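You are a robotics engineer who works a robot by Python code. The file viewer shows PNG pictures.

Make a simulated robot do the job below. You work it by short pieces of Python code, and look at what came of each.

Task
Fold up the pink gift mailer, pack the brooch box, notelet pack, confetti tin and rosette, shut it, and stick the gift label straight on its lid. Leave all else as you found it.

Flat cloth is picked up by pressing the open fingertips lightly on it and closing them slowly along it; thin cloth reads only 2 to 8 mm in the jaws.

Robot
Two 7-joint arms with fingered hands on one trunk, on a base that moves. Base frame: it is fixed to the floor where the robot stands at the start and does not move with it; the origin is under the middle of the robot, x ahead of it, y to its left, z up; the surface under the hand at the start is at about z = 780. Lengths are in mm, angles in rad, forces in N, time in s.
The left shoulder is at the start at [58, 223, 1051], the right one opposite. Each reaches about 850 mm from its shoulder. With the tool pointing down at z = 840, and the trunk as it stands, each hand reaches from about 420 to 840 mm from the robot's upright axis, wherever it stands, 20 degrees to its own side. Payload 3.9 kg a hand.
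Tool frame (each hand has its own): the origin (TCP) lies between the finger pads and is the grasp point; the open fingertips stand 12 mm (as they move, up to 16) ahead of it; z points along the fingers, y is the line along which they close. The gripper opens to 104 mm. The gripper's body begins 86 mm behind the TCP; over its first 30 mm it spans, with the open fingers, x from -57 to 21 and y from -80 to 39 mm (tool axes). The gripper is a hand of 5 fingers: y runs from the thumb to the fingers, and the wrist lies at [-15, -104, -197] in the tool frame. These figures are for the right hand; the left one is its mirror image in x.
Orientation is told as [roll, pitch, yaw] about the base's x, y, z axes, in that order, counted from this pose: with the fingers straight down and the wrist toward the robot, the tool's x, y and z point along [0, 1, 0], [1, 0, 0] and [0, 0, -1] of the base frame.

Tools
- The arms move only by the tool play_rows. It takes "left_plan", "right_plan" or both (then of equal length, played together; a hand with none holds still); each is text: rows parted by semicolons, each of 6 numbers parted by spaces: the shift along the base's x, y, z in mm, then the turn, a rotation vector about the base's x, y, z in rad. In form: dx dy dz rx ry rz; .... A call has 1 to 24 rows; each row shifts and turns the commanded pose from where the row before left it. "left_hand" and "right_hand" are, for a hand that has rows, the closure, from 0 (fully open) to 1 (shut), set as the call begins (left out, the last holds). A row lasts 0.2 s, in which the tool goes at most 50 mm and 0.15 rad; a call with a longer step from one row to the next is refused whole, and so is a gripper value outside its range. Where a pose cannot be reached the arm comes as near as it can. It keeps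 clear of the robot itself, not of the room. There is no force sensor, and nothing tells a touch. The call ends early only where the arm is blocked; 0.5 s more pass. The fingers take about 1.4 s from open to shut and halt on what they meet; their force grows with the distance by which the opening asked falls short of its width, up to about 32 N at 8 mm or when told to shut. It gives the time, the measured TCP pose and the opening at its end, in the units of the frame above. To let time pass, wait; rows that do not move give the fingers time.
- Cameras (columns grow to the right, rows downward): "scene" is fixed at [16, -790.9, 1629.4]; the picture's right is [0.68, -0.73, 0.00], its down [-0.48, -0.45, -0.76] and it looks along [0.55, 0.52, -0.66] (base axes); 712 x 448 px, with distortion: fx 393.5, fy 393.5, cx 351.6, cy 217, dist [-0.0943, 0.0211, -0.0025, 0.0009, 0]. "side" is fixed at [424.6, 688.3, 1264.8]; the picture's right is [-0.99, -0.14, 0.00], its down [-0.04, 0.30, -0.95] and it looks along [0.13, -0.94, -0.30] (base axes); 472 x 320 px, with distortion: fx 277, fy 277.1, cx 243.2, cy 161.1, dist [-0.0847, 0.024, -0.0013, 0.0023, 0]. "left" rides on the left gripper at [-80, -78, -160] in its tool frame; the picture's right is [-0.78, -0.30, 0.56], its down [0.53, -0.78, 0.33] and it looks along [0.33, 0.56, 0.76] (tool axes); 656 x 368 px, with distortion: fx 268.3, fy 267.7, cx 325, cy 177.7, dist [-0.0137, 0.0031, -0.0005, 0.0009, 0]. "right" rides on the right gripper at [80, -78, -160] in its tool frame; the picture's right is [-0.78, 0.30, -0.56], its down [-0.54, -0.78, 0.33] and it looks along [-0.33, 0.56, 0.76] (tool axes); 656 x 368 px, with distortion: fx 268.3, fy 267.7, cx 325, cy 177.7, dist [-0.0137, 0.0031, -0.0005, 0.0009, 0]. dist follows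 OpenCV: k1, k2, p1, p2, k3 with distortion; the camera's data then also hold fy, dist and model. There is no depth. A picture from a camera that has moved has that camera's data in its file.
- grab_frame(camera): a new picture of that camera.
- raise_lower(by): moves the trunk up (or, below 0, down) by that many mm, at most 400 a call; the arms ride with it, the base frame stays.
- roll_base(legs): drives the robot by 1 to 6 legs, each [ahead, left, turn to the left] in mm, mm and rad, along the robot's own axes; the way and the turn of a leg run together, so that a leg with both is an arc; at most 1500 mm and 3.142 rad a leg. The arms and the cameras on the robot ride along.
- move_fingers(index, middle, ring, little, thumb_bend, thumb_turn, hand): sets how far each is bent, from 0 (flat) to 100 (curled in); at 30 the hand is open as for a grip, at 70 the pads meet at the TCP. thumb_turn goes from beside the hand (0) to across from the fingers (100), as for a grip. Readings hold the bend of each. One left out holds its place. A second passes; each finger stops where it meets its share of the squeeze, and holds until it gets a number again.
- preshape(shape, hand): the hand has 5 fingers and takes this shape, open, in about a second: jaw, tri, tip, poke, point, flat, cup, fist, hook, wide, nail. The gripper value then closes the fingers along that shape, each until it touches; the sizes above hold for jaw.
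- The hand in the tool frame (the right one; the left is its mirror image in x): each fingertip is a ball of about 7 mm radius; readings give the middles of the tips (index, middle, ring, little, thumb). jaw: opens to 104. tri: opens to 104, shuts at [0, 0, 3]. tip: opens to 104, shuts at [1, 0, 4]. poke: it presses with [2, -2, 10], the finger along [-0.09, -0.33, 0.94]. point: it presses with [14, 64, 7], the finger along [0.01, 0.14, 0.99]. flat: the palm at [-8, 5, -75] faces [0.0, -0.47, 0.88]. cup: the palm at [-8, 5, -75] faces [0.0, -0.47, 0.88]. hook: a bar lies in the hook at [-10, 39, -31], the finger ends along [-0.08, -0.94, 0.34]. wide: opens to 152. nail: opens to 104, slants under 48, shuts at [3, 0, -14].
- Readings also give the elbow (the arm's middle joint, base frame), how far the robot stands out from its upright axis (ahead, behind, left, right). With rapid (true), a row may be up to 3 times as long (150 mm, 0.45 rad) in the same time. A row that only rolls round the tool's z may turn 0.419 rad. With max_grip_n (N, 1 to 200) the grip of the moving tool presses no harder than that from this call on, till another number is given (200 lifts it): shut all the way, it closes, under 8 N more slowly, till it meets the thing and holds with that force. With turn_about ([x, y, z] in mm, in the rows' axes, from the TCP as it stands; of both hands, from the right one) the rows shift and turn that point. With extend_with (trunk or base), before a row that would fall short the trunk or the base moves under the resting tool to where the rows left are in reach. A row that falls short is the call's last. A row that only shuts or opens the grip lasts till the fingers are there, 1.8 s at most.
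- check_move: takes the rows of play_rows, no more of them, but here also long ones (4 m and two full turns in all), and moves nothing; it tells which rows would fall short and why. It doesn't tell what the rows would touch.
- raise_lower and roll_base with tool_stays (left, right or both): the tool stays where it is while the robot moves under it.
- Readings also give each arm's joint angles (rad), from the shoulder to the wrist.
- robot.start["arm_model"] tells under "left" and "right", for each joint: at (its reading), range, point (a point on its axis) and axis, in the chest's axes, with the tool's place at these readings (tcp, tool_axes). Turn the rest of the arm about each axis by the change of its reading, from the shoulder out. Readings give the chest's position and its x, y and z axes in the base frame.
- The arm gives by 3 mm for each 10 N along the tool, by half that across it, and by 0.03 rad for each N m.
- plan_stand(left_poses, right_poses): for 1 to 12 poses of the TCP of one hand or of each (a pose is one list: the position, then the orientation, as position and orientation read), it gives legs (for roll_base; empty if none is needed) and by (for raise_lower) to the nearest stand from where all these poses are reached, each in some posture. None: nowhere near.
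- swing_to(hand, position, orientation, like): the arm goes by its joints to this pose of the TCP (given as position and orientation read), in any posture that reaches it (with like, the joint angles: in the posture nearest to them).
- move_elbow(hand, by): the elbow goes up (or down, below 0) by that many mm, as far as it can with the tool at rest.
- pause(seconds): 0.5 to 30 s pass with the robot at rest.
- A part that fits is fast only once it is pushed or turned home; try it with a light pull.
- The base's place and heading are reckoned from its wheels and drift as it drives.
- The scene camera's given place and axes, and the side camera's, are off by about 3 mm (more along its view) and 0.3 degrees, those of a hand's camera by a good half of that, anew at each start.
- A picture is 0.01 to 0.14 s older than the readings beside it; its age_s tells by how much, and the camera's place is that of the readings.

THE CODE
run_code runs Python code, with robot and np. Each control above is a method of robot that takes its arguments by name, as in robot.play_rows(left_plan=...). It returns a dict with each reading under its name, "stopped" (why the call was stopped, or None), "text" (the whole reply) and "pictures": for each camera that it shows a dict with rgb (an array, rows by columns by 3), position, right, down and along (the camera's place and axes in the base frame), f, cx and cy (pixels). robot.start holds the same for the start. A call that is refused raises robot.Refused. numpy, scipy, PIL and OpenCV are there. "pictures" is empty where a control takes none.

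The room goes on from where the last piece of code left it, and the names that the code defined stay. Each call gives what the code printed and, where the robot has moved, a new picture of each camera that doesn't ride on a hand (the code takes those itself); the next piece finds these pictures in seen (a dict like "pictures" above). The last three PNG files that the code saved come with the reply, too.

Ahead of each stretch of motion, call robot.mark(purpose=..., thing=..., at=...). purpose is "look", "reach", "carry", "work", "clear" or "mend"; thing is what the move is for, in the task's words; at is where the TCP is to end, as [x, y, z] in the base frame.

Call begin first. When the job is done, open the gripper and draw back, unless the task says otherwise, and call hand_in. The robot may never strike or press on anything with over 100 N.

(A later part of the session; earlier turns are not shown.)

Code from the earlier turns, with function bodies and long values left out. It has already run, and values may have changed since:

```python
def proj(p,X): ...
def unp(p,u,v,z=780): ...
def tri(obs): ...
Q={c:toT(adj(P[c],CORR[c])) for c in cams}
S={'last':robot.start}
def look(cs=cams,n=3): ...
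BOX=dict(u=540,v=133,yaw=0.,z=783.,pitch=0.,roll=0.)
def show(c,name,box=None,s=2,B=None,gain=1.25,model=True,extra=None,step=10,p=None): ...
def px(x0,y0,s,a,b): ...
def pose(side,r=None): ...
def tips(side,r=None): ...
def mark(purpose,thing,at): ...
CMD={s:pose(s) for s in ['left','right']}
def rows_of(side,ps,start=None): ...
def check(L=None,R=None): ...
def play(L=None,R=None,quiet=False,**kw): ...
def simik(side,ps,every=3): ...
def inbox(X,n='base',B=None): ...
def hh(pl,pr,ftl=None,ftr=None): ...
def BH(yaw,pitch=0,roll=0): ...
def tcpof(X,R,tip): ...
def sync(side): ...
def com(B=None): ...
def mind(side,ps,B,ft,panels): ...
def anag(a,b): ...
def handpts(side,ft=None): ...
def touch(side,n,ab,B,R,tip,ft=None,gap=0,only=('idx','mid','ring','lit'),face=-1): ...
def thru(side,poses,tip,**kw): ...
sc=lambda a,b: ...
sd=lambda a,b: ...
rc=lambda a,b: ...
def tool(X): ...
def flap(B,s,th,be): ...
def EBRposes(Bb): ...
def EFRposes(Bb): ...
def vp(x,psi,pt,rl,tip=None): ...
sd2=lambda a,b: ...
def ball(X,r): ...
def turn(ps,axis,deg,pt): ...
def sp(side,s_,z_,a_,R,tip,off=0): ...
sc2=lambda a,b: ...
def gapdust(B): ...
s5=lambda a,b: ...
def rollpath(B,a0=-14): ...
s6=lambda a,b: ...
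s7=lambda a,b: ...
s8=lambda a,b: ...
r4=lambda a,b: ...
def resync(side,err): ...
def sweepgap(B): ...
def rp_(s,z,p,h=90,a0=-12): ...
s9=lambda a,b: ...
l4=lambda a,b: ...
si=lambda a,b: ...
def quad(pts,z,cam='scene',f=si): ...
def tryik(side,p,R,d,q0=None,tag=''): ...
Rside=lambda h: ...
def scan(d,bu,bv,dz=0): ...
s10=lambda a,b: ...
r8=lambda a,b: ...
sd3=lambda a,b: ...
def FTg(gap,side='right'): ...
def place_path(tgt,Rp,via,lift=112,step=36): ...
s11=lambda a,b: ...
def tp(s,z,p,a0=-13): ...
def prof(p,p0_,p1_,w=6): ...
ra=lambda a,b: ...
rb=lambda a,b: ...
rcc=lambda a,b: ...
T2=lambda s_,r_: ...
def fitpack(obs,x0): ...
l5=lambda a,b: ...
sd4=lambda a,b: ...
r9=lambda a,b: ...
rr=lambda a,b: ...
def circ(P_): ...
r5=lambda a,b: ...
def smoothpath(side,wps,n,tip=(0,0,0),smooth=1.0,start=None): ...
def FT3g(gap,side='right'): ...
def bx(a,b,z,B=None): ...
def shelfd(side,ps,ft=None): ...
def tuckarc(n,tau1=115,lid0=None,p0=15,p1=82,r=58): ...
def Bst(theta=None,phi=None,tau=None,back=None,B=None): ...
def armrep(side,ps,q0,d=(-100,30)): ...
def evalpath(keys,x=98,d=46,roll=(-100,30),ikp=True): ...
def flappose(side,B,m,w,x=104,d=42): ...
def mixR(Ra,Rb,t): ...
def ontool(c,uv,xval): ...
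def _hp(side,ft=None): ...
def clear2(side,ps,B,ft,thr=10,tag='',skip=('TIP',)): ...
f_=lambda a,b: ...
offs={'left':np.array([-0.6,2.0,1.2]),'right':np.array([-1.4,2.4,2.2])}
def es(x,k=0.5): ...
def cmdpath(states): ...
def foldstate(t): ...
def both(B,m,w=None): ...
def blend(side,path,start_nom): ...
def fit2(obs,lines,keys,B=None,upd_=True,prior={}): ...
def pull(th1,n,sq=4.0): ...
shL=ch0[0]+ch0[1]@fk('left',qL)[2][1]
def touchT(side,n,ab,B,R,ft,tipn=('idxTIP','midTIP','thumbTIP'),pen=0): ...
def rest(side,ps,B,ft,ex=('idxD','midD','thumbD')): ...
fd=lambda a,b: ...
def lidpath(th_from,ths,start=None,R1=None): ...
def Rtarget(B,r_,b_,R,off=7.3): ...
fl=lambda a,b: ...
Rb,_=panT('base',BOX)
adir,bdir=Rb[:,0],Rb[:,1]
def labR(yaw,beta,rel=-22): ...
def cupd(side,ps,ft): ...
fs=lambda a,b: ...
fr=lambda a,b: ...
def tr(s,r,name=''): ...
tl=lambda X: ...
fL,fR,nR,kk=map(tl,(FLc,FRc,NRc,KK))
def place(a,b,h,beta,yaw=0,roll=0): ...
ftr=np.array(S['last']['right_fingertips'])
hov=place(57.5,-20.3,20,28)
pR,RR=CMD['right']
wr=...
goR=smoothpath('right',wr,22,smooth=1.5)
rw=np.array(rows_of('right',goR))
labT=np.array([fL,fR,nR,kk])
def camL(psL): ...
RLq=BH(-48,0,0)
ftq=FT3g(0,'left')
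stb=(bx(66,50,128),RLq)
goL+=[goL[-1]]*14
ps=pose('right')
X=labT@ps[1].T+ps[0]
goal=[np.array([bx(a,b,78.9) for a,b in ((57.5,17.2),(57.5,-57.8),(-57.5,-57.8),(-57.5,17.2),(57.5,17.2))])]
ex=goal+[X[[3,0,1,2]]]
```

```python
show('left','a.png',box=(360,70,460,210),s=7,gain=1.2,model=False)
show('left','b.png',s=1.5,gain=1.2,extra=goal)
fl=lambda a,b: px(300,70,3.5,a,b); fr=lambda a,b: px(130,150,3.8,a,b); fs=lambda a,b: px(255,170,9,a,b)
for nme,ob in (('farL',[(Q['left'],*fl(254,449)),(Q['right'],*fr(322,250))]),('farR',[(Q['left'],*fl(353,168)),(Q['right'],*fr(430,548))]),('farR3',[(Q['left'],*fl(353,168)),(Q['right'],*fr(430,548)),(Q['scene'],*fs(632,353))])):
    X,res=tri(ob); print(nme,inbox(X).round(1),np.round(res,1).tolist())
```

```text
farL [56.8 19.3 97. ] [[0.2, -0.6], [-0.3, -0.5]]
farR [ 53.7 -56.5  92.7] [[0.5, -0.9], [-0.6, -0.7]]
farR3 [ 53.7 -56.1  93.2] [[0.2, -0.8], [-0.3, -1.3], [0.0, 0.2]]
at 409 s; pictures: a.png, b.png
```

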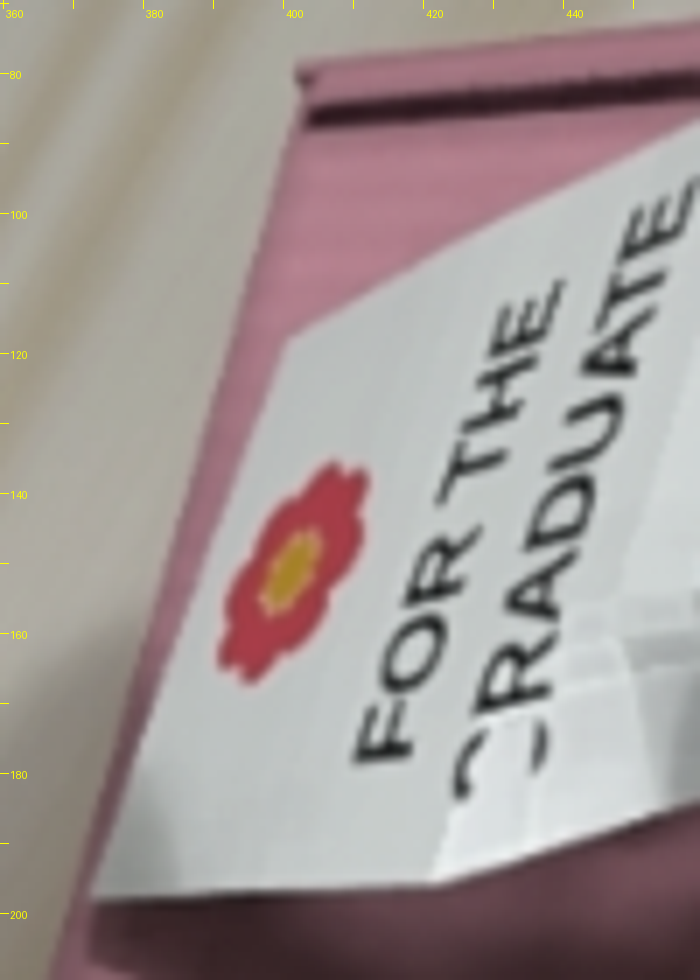

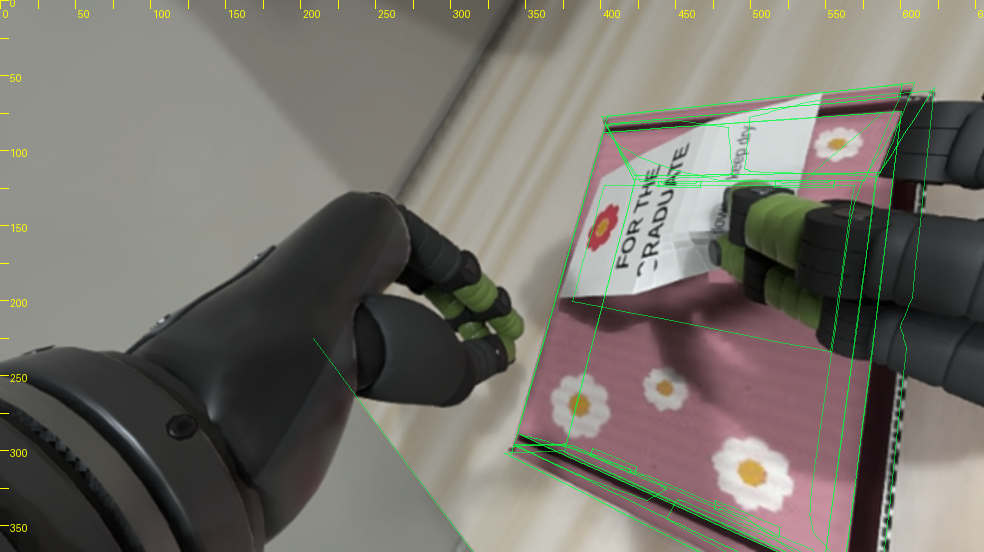

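```python
def corners(lobs,robs):
    out=[]
    for l_,r_ in zip(lobs,robs):
        X,res=tri([(Q['left'],*l_),(Q['right'],*r_)]); out.append(X); print(inbox(X).round(1),np.round(res,1).tolist())
    return out
CL,CR=corners([fl(254,449),fl(353,168)],[fr(322,250),fr(430,548)])
def correct(CL,CR,h,a=57.5,b=-20.3):
    e=(CL-CR)/np.linalg.norm(CL-CR); ax=np.cross(e,bdir); ang=np.degrees(np.arcsin(np.linalg.norm(ax))); ax/=np.linalg.norm(ax); M=(CL+CR)/2
    q=turn(CMD['right'],ax,ang,M); print('turn',round(ang,1),(ax@Rb).round(2)); return (q[0]+bx(a,b,78.7+h)-M,q[1])
q=correct(CL,CR,6)
clear2('right',(q[0]+offs['right']-[0,0,8],q[1]),BOX,ftr,thr=30,tag=str(inbox(q[0]).round(1)))
play(R=smoothpath('right',[q],4))
look(n=10)
show('left','a.png',box=(360,70,480,220),s=6.5,gain=1.2,model=False,extra=goal)
show('right','b.png',box=(190,190,290,310),s=8,gain=1.6,model=False)
```

```text
[56.8 19.3 97. ] [[0.2, -0.6], [-0.3, -0.5]]
[ 53.7 -56.5  92.7] [[0.5, -0.9], [-0.6, -0.7]]
turn 4.0 [-0.81 -0.    0.58]
[-31.6 -12.2 133.9] | front:thumbB 13o; lid:thumbB 16o; tuck:thumbB 16i; TABLE:cam 25
left tcp [602.7 256.6 912.1] [-31.1   0.2  -0.1] err [0.2 2.2 1.1] [-0.2 -0.2  0.2] q [ 1.72  0.56 -1.35  1.32  1.37 -1.14  0.22] gap 0.0 bend [71.0, 71.0, 100.0, 100.0, 70.0, 100.0]
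   tips [[600.9, 246.5, 907.9], [610.4, 262.9, 908.9], [611.6, 281.4, 978.9], [617.6, 291.6, 983.0], [598.6, 259.2, 909.3]]
right tcp [525.9 168.5 919.4] [ 83.7  48.8 -76.5] err [-1.   1.7  2.5] [-0.1  0.3 -0. ] q [ 1.28  0.46 -1.6   1.89 -0.92 -1.04  1.14] gap 0.0 bend [71.0, 71.0, 100.0, 100.0, 71.0, 100.0]
   tips [[528.4, 177.4, 916.0], [530.1, 163.5, 925.5], [465.3, 141.7, 941.2], [462.4, 132.5, 949.6], [526.7, 164.8, 914.9]]
at 410 s; pictures: scene, side, a.png, b.png
```

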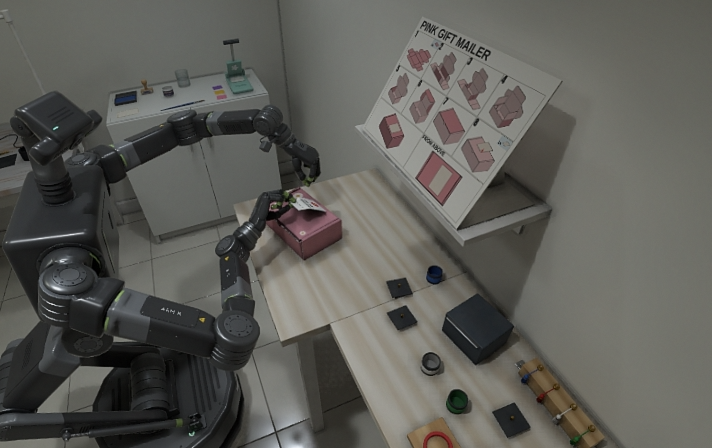

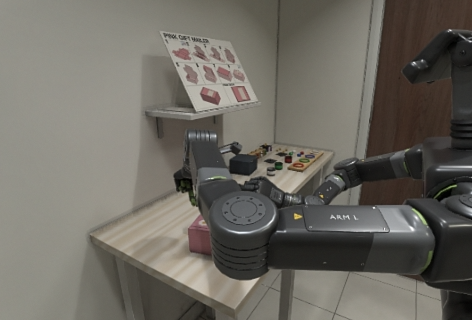

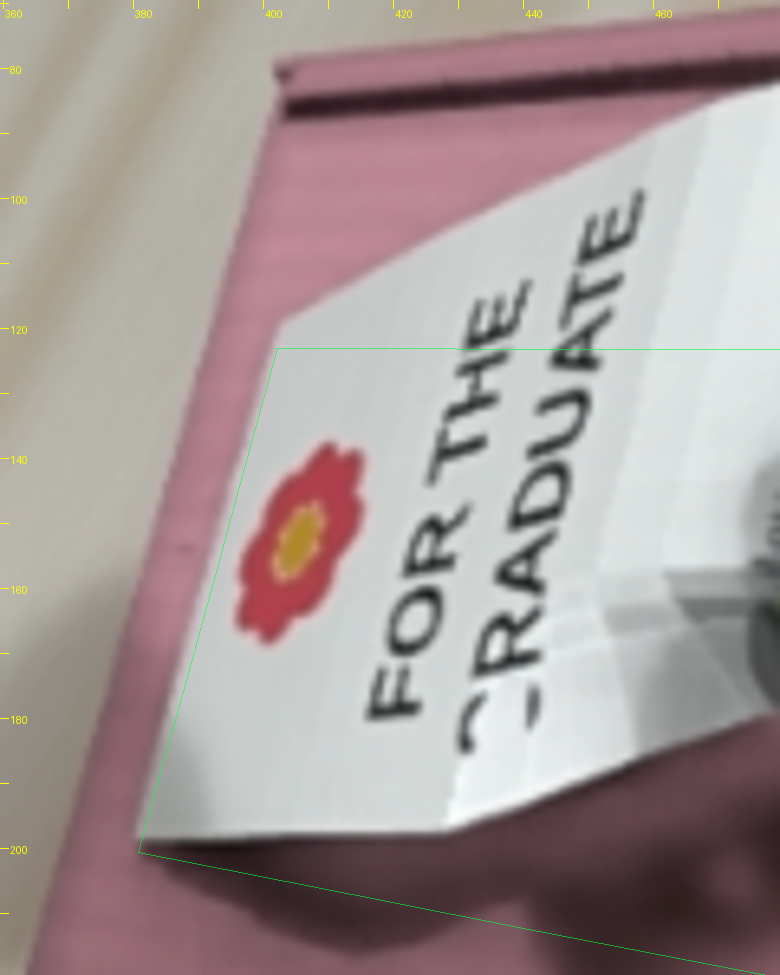

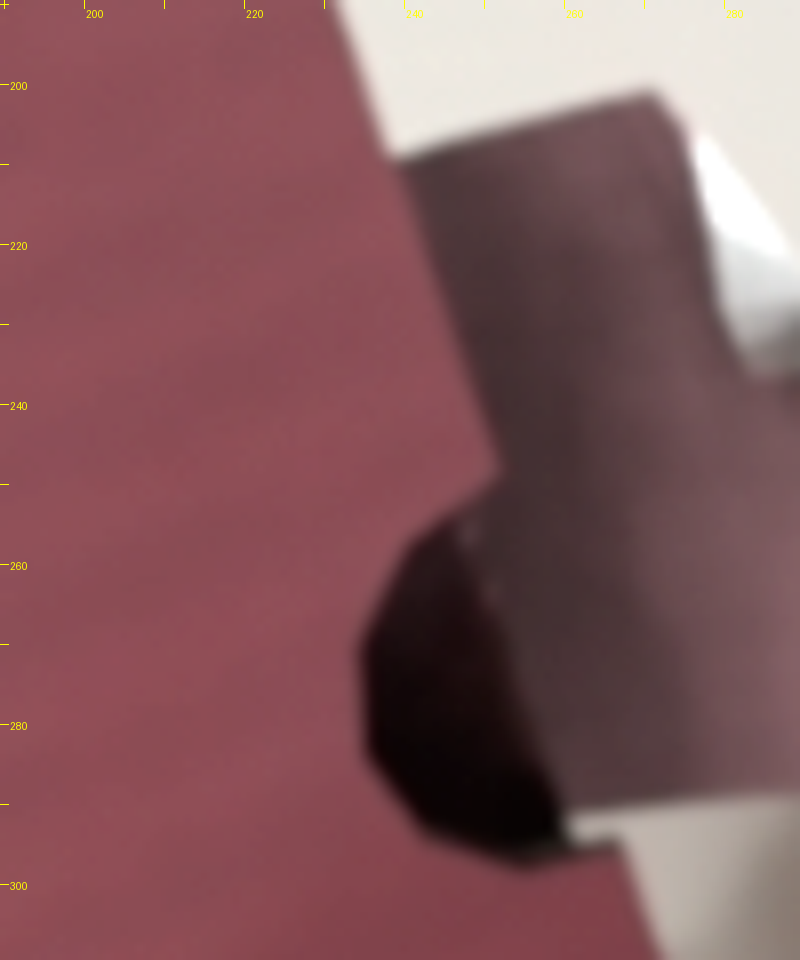

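```python
f2=lambda a,b: px(360,70,6.5,a,b)
CL,CR=corners([f2(134,838),f2(280,321)],[fr(322,250),fr(430,548)])
for uv in (f2(134,838),f2(280,321)):
    for h in (3,6): print(h,inbox(unp(Q['left'],*uv,783+78.7+h)).round(1))
print('lid back edge',[inbox(unp(Q['left'],*f2(a,b),783+78.9)).round(1).tolist() for a,b in ((277,122),(215,325),(120,640),(27,965))])
print('lid right edge',[inbox(unp(Q['left'],*f2(a,b),783+78.9-z_)).round(1).tolist() for a,b,z_ in ((290,122,0),(700,93,1.5))])
```

```text
[55.6 16.3 85.1] [[0.1, -0.4], [-0.2, -0.3]]
[ 54.8 -59.1  85.5] [[0.3, -0.7], [-0.5, -0.5]]
3 [57.3 15.9 81.7]
6 [55.8 16.5 84.7]
3 [ 56.9 -60.7  81.7]
6 [ 55.4 -59.   84.7]
lid back edge [[67.4, -95.7, 78.9], [68.1, -61.7, 78.9], [68.9, -12.1, 78.9], [68.9, 35.3, 78.9]]
lid right edge [[65.3, -95.5, 78.9], [10.3, -95.8, 77.4]]
at 410 s; pictures: none, as the robot has not moved
```

```python
p,R=CMD['right']
play(R=[(p+adir*0.8+bdir*1.6+[0,0,-1.5],R),(p+adir*0.8+bdir*1.6+[0,0,-4.5],R),(p+adir*0.3+bdir*1.6+[0,0,-7.5],R),(p-adir*0.6+bdir*1.6+[0,0,-9.5],R)])
look(n=10)
show('left','a.png',box=(360,50,580,240),s=4.5,gain=1.2,model=False,extra=goal)
show('scene','b.png',box=(255,170,355,265),s=9,gain=1.2,model=False,extra=goal)
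show('right','c.png',box=(190,150,390,330),s=5,gain=1.6,model=False)
ftr=np.array(S['last']['right_fingertips']); ftl=np.array(S['last']['left_fingertips'])
clear2('right',pose('right'),BOX,ftr,thr=30); print(ftl)
```

```text
left tcp [602.7 256.7 912.1] [-31.1   0.2  -0.1] err [0.2 2.3 1.1] [-0.2 -0.2  0.2] q [ 1.72  0.56 -1.35  1.32  1.37 -1.14  0.22] gap 0.0 bend [71.0, 71.0, 100.0, 100.0, 70.0, 100.0]
   tips [[600.8, 246.6, 907.9], [610.4, 263.0, 908.9], [611.5, 281.5, 978.9], [617.5, 291.6, 983.0], [598.6, 259.3, 909.3]]
right tcp [525.6 170.2 909.7] [ 83.7  48.8 -76.4] err [-0.3  2.1  2.3] [-0.1  0.4  0. ] q [ 1.26  0.45 -1.61  1.87 -0.95 -1.04  1.16] gap 0.0 bend [71.0, 71.0, 100.0, 100.0, 71.0, 100.0]
   tips [[528.1, 179.1, 906.3], [529.9, 165.2, 915.8], [465.1, 143.3, 931.5], [462.2, 134.1, 940.0], [526.4, 166.5, 905.2]]
 | front:thumbB 12o; lid:thumbB 14o; tuck:thumbB 14i; TABLE:cam 26
[[ -9.6   3.6   4.2]
 [  9.3   3.3   3.2]
 [ 25.7  -5.  -66.8]
 [ 37.5  -5.1 -71. ]
 [  0.1  -4.9   2.8]]
at 411 s; pictures: scene, side, a.png, b.png, c.png
```

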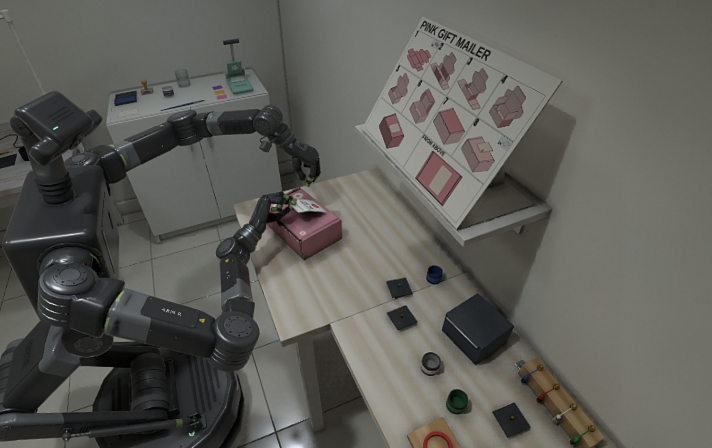

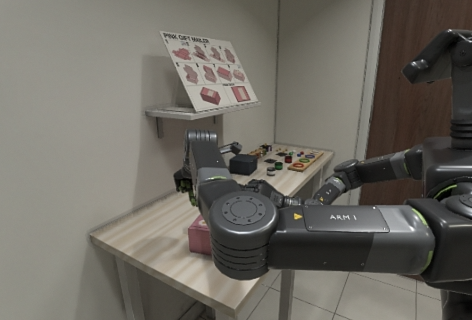

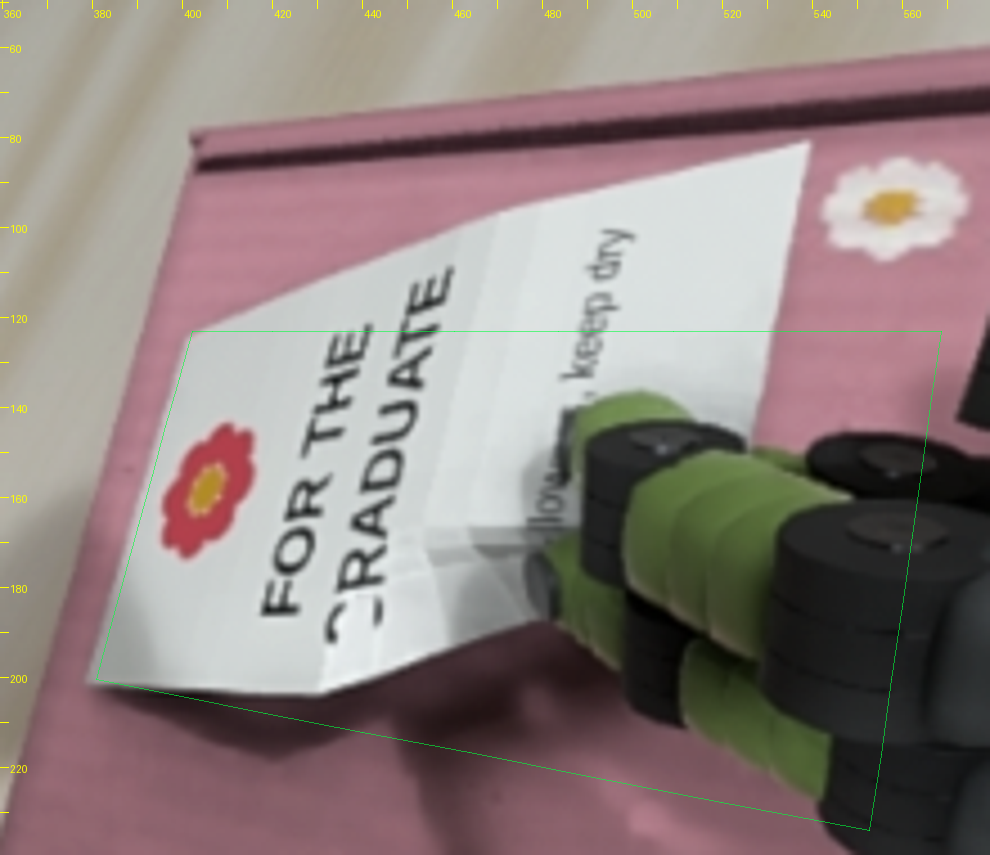

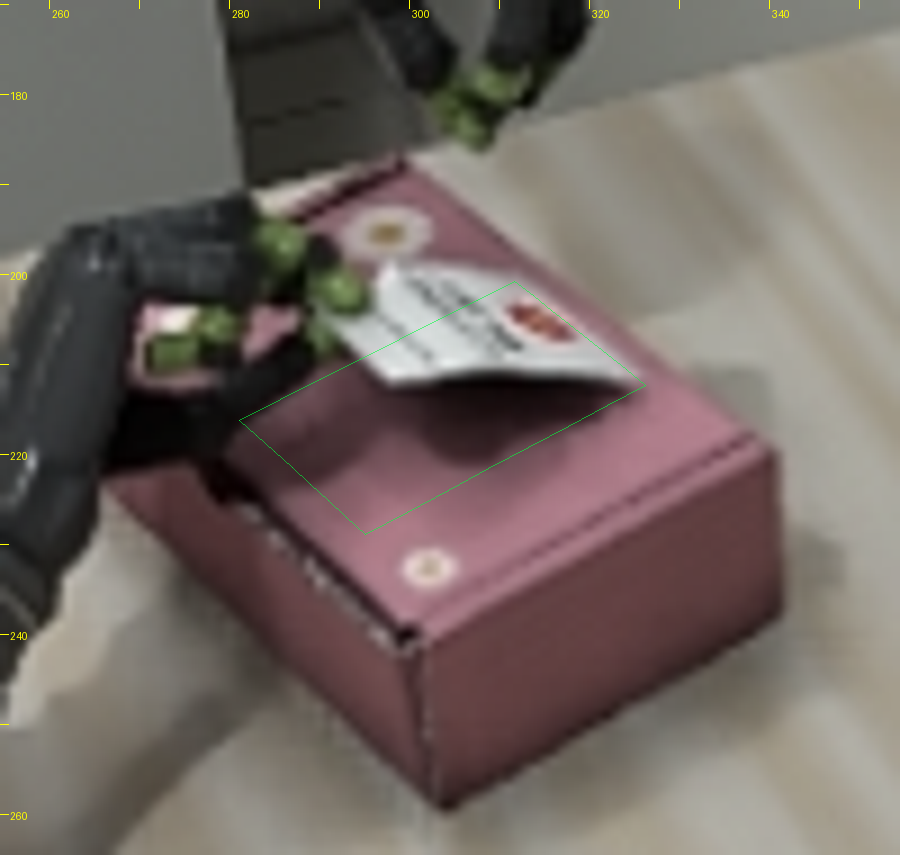

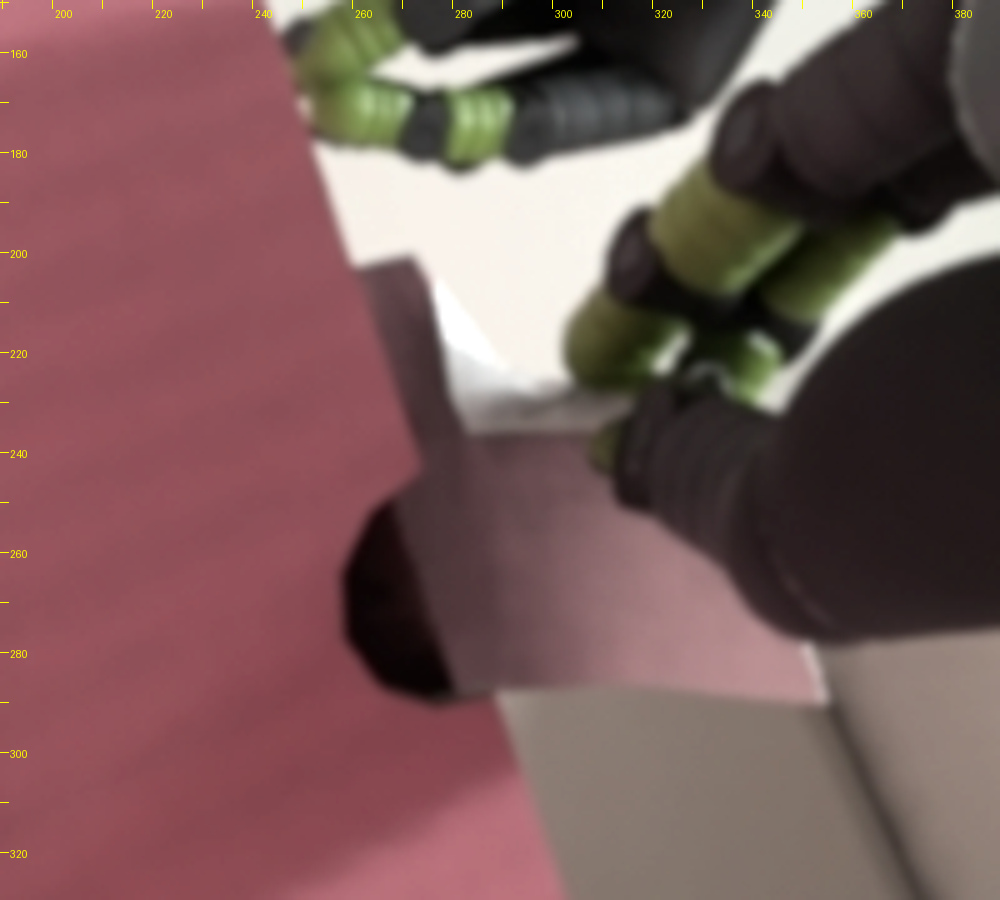

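```python
offs['left']=np.array([0.2,2.3,1.1])
o=offs['left']
Lp=[(bx(a,b,z)-o,RLq) for a,b,z in ((63,40,127),(55,16,121),(47,-8,113),(43,-19,105),(42.5,-20,98),(42.5,-20,93),(42.5,-20,89.5),(42.5,-20,88))]
print(hh(Lp[-1],pose('right'),ftl,ftr))
mark('work','gift label',Lp[-1][0])
play(L=Lp)
print(inbox(np.array(tips('left'))).round(1)[[0,1,4]])
look(n=10)
show('left','a.png',box=(300,110,620,368),s=3.1,gain=1.2,model=False,extra=goal)
show('scene','b.png',box=(255,170,355,265),s=9,gain=1.2,model=False,extra=goal)
show('right','c.png',box=(190,150,390,330),s=5,gain=1.6,model=False)
```

```text
thumbB-midD 22
left tcp [598.3 179.5 875.2] [-31.1   0.3  -0.1] err [-1.6  1.1  5.3] [-0.2 -0.2  0.2] q [ 1.67  0.41 -1.4   1.3   1.25 -1.08  0.37] gap 0.0 bend [71.0, 71.0, 100.0, 100.0, 70.0, 100.0]
   tips [[596.5, 169.4, 871.0], [606.0, 185.7, 872.0], [607.1, 204.3, 941.9], [613.1, 214.4, 946.1], [594.2, 182.1, 872.4]]
right tcp [525.4 170.2 909.1] [ 83.7  48.8 -76.4] err [-0.5  2.1  1.7] [-0.1  0.4  0. ] q [ 1.26  0.45 -1.61  1.86 -0.95 -1.04  1.16] gap 0.0 bend [71.0, 71.0, 100.0, 100.0, 71.0, 100.0]
   tips [[527.9, 179.1, 905.7], [529.7, 165.2, 915.2], [464.9, 143.3, 930.9], [461.9, 134.1, 939.4], [526.2, 166.5, 904.6]]
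[[ 35.7 -29.8  88. ]
 [ 49.5 -16.8  89. ]
 [ 37.2 -16.9  89.4]]
at 414 s; pictures: scene, side, a.png, b.png, c.png
```

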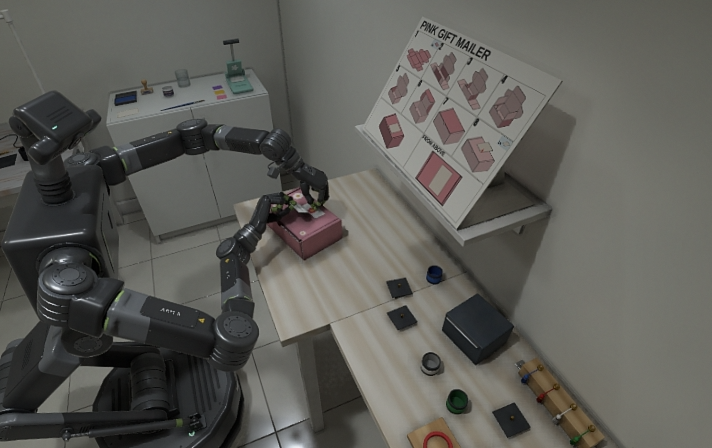

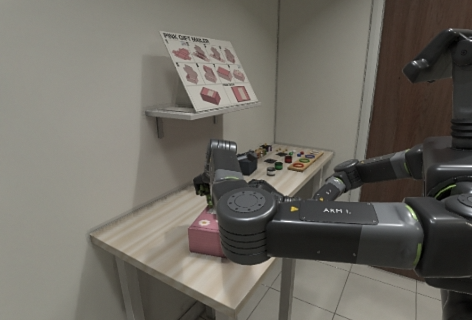

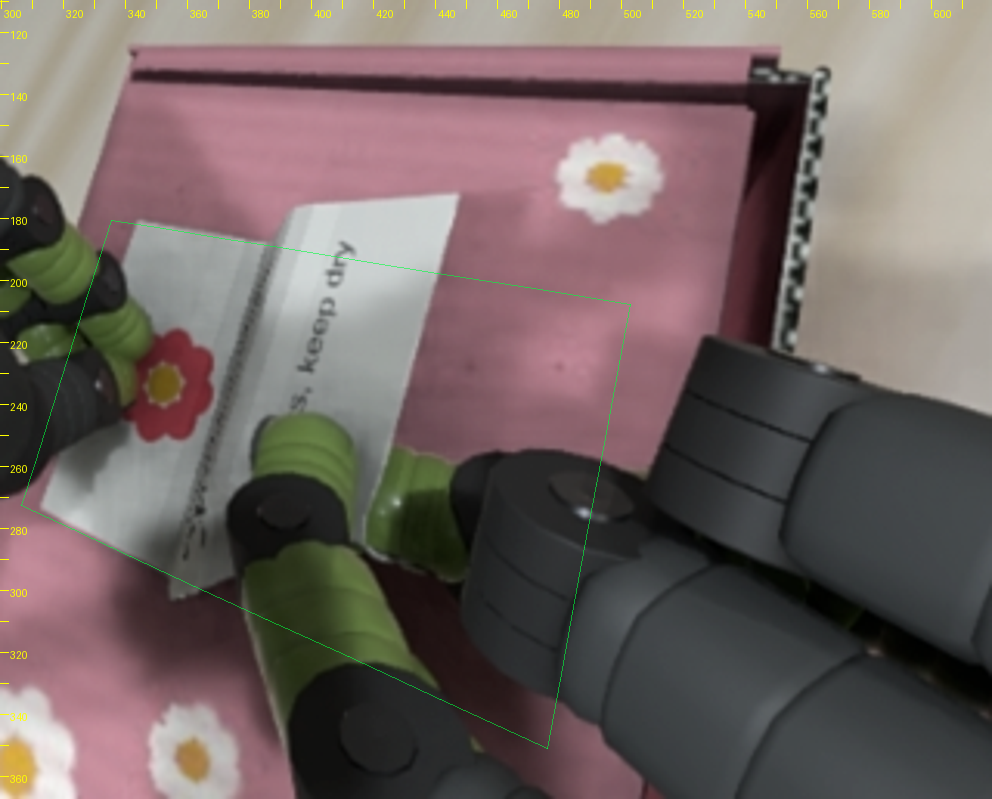

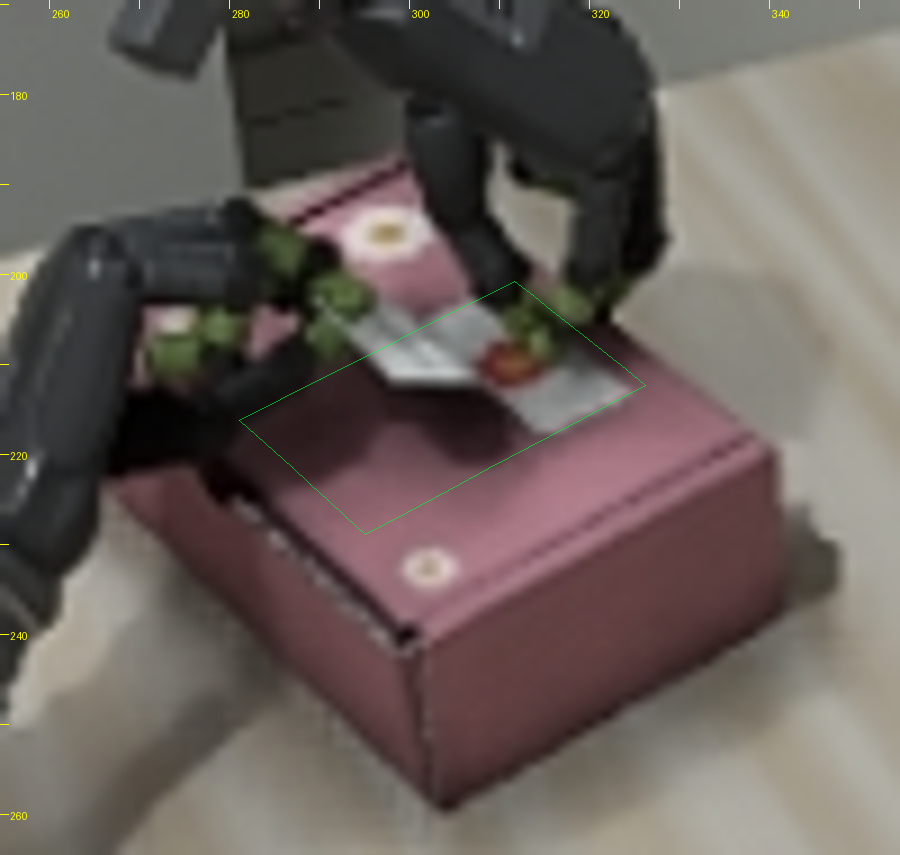

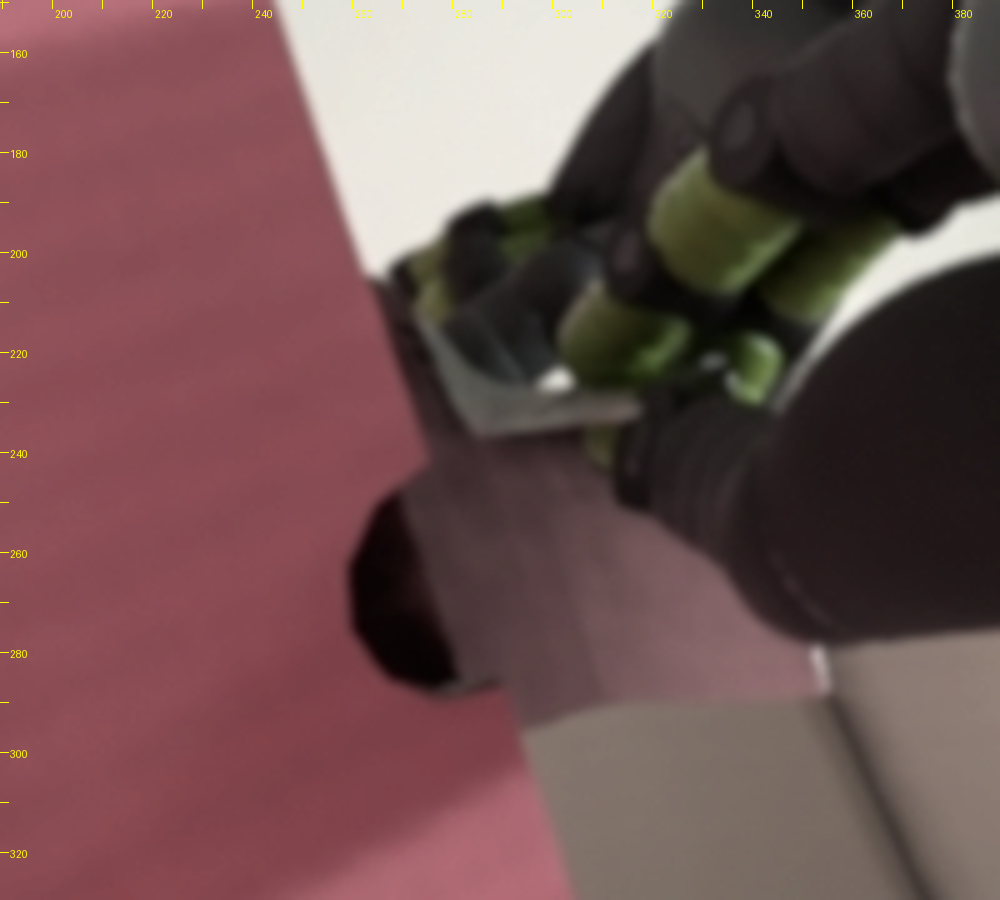

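```python
look(['left'],16)
show('left','a.png',box=(305,115,425,310),s=5,gain=1.3,model=False)
f3=lambda a,b: px(300,110,3.1,a,b)
def onlid(cam,uv):
    X=unp(Q[cam],*uv,783+78.0); a=inbox(X)[0]; return inbox(unp(Q[cam],*uv,783+79.0-(69-a)*0.021))[:2]
for nme,pts in (('farR',[(138,221)]),('farL',[(41,511)]),('right edge',[(268,243)]),('left edge',[(138,560)]),('lid back',[(130,84),(80,222)]),('lid right',[(135,83),(750,106)]),('lid front',[(755,112),(722,330)])):
    print(nme,[onlid('left',f3(*p_)).round(1).tolist() for p_ in pts])
```

```text
farR [[49.5, -58.8]]
farL [[51.7, 16.5]]
right edge [[13.4, -58.7]]
left edge [[23.1, 17.4]]
lid back [[65.4, -97.1], [67.3, -55.9]]
lid right [[63.9, -97.4], [-69.8, -98.5]]
lid front [[-70.6, -97.4], [-70.9, -56.6]]
at 414 s; pictures: a.png
```

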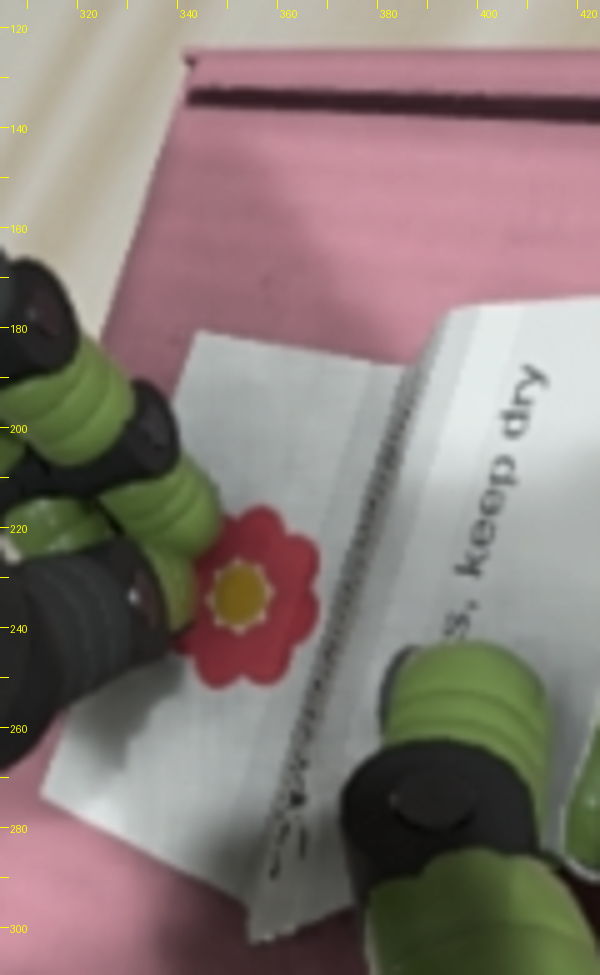

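```python
p,R=CMD['right']
mark('clear','gift label',p-adir*60+[0,0,8])
play(R=[(p+R[:,1]*2-adir*1,R),(p+R[:,1]*4-adir*4,R),(p+R[:,1]*4-adir*10,R)],right_hand=0.8,max_grip_n=3)
look(n=8)
show('left','a.png',box=(300,110,620,368),s=3.1,gain=1.2,model=False,extra=goal)
show('scene','b.png',box=(255,170,355,265),s=9,gain=1.2,model=False,extra=goal)
show('right','c.png',box=(190,150,390,330),s=5,gain=1.6,model=False)
ftr=np.array(S['last']['right_fingertips']); clear2('right',pose('right'),BOX,ftr,thr=30); print(inbox(np.array(tips('right'))).round(1)[[0,1,4]])
```

```text
left tcp [598.1 179.5 874.7] [-31.1   0.3  -0.1] err [-1.8  1.1  4.8] [-0.2 -0.2  0.2] q [ 1.67  0.41 -1.4   1.3   1.25 -1.08  0.37] gap 0.0 bend [71.0, 71.0, 100.0, 100.0, 70.0, 100.0]
   tips [[596.3, 169.4, 870.5], [605.8, 185.7, 871.5], [606.9, 204.3, 941.4], [612.9, 214.5, 945.6], [594.2, 181.4, 872.6]]
right tcp [513.9 170.4 914.1] [ 84.   48.9 -76.7] err [-2.7  2.5  3.6] [0.  0.2 0.1] q [ 1.25  0.45 -1.6   1.91 -0.94 -1.06  1.13] gap 20.7 bend [63.0, 62.0, 98.0, 99.0, 59.0, 100.0]
   tips [[518.5, 187.9, 920.1], [520.4, 175.0, 932.0], [458.3, 142.9, 934.5], [454.8, 133.4, 941.2], [514.6, 157.6, 897.8]]
 | front:thumbB 7o; lid:thumbB 14o; tuck:thumbB 14o; TABLE:cam 37
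[[-33.6  10.4 137.1]
 [-35.5  -2.6 149. ]
 [-46.1 -17.5 114.8]]
at 415 s; pictures: scene, side, a.png, b.png, c.png
```

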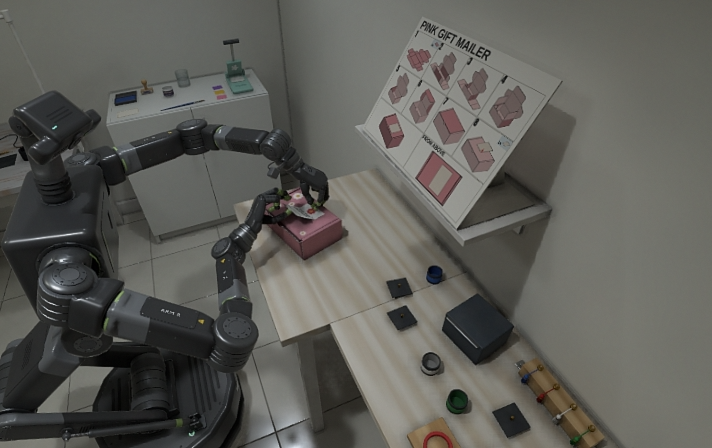

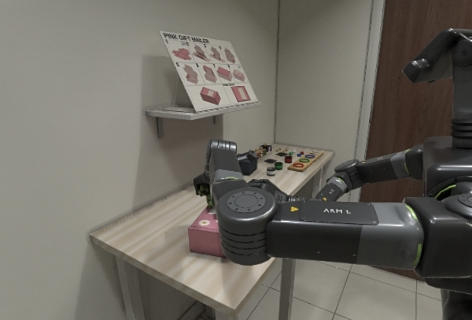

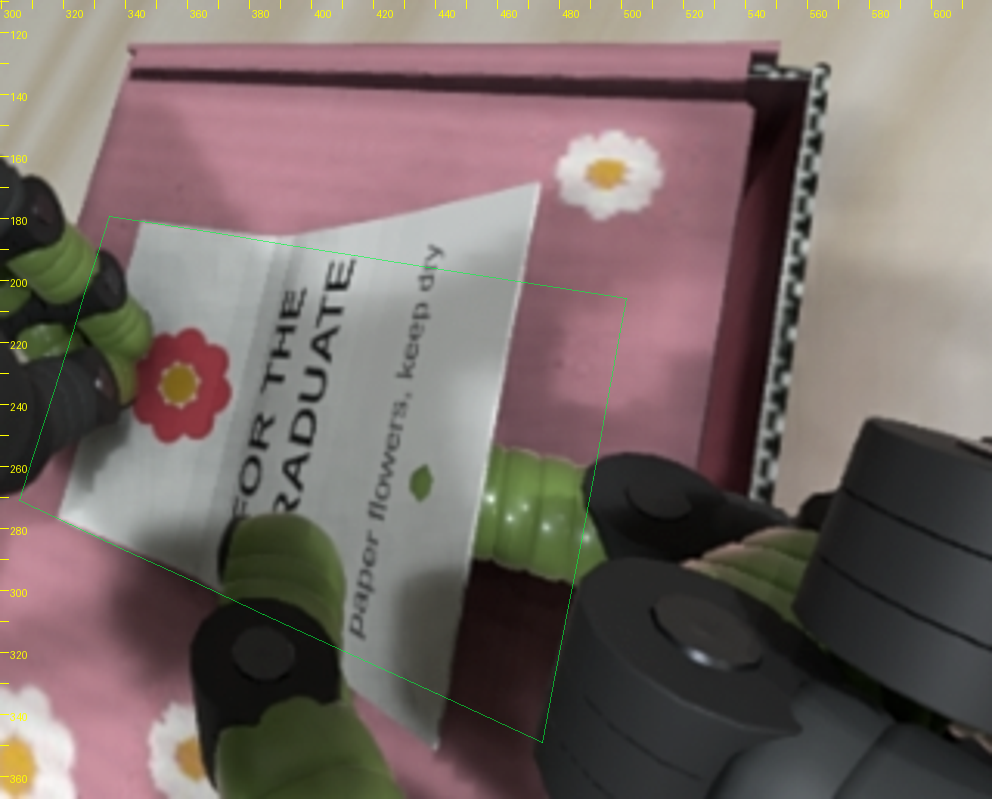

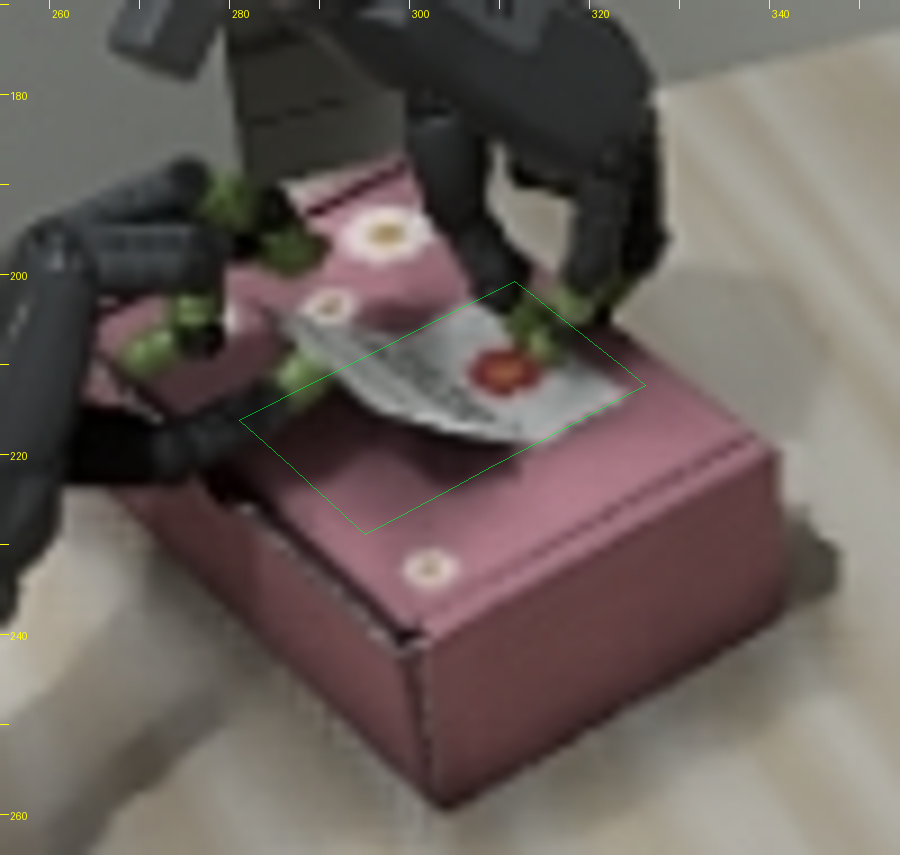

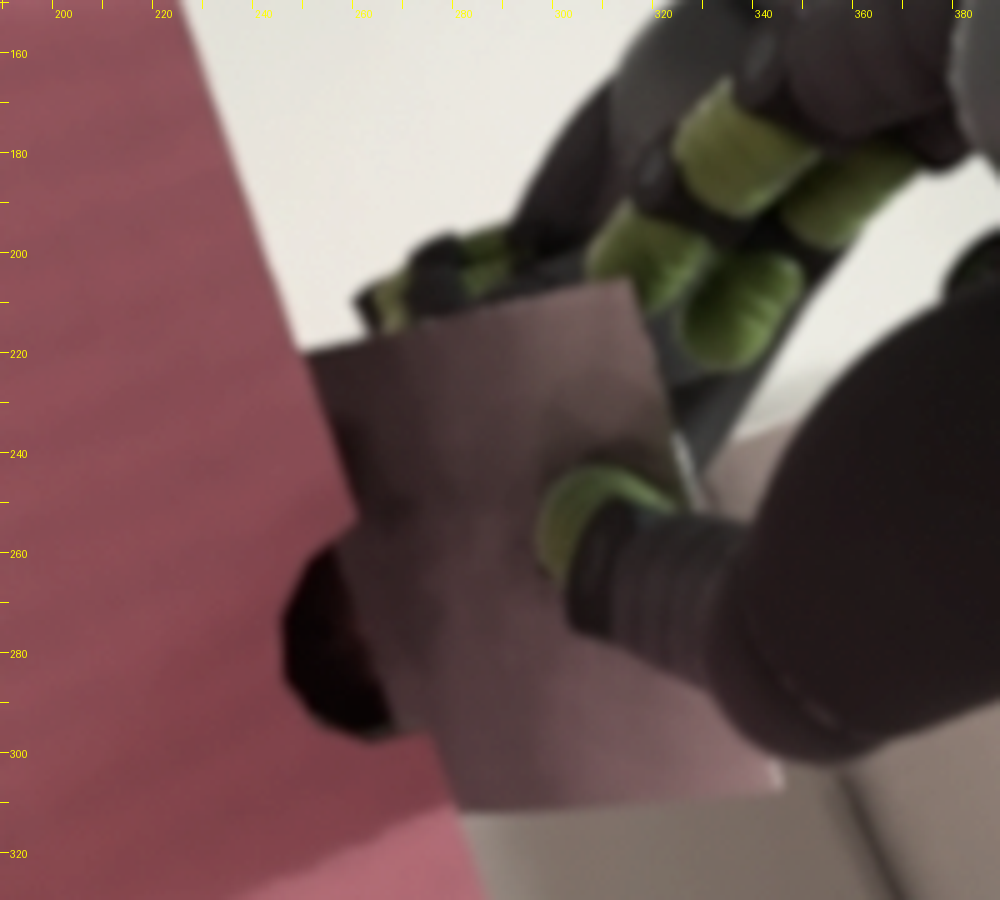

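```python
look(n=16)
show('left','a.png',box=(305,165,425,310),s=7,gain=1.4,model=False)
show('scene','b.png',box=(280,195,335,230),s=18,gain=1.3,model=False)
for nme,pts in (('farR',[(140,222)]),('farL',[(58,519)]),('right edge',[(265,236)]),('left edge',[(180,573)]),('flower',[(180,384)]),('lid back',[(130,83),(80,221)]),('lid right',[(135,82),(750,103)]),('lid front',[(755,109),(700,450)])):
    print(nme,[onlid('left',f3(*p_)).round(1).tolist() for p_ in pts])
fr=lambda a,b: px(190,150,5,a,b)
NL,NR=corners([f3(438,750),f3(540,184)],[fr(630,280),fr(785,790)])
```

```text
farR [[47.8, -57.6]]
farL [[45.2, 17.3]]
right edge [[13.7, -59.3]]
left edge [[11.8, 16.9]]
flower [[24.2, -21.3]]
lid back [[64.5, -96.2], [66.3, -55.2]]
lid right [[63.0, -96.6], [-70.3, -98.1]]
lid front [[-71.1, -97.0], [-71.1, -35.0]]
[-51.   13.9 127.5] [[0.0, -0.1], [-0.0, -0.1]]
[-49.3 -61.  126.9] [[1.7, -1.5], [-0.9, -1.0]]
at 415 s; pictures: a.png, b.png
```

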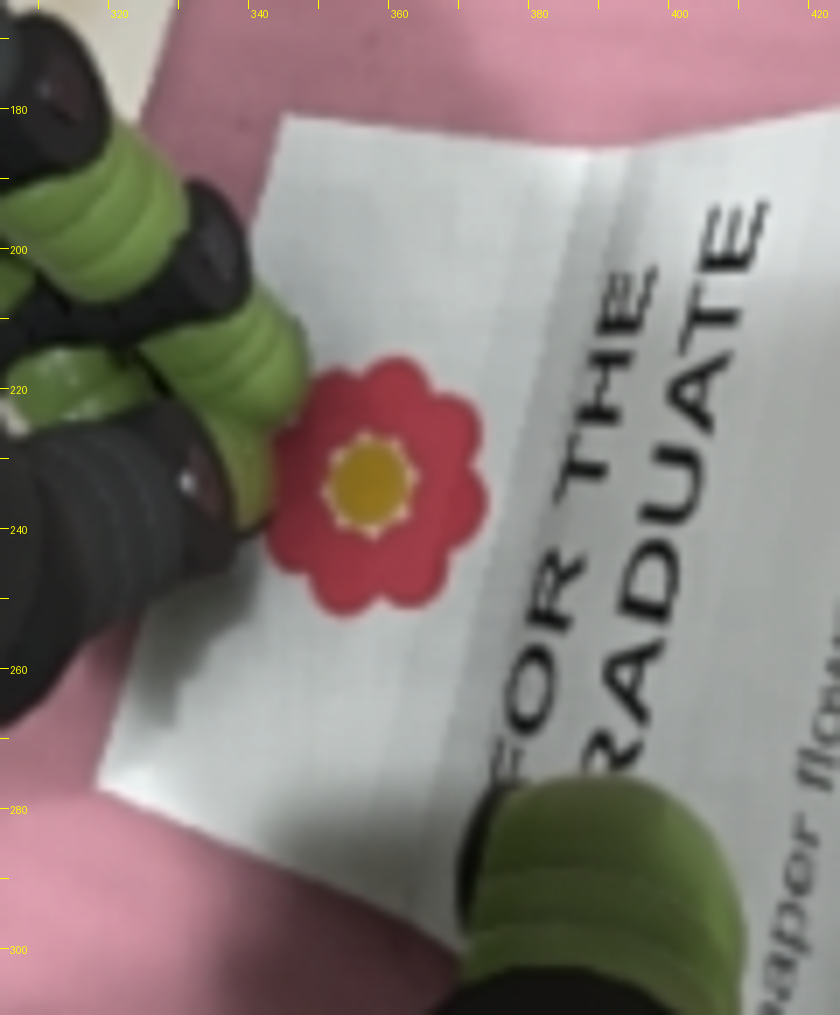

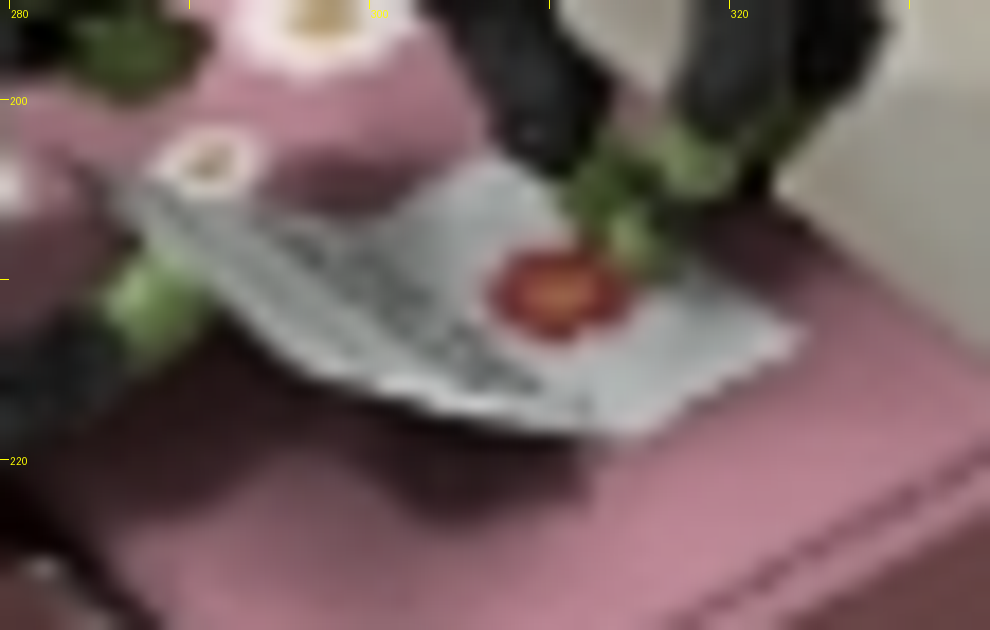

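```python
ftl=np.array(S['last']['left_fingertips']); pL,RL=CMD['left']; piv=pL+RL@((ftl[0]+ftl[4])/2)
pR,RR=CMD['right']; Lp=[];Rp=[]
for tilt,da,dz in ((4.5,0,0.3),(9,0.5,0.8),(9,3,0.8),(9,6,0.8),(9,8.5,0.8)):
    q=turn((pL,RL),-bdir,tilt,piv); q=turn(q,[0,0,1],-1.6*da/8.5,piv)
    Lp.append((q[0]+adir*da+bdir*0.8*da/8.5+[0,0,dz],q[1])); Rp.append((pR+adir*da*0.85+bdir*2*da/8.5+[0,0,1.0*da/8.5],RR))
    print(hh((Lp[-1][0]+[0,0,4],Lp[-1][1]),Rp[-1],ftl,ftr),inbox(ftl@Lp[-1][1].T+Lp[-1][0])[[0,1,4]].round(1).tolist())
```

```text
thumbB-midTIP 19 [[37.0, -31.2, 82.9], [50.7, -18.4, 85.0], [38.3, -19.1, 85.2]]
palm-midP 11 [[37.6, -31.2, 83.4], [51.1, -18.3, 86.6], [38.7, -19.1, 85.7]]
palm-midP 11 [[40.0, -31.0, 83.4], [53.7, -18.2, 86.6], [41.3, -18.9, 85.7]]
palm-midP 12 [[43.0, -30.7, 83.4], [56.7, -18.1, 86.6], [44.4, -18.6, 85.7]]
palm-midP 12 [[45.4, -30.4, 83.4], [59.3, -17.9, 86.6], [46.9, -18.4, 85.7]]
at 415 s; pictures: none, as the robot has not moved
```

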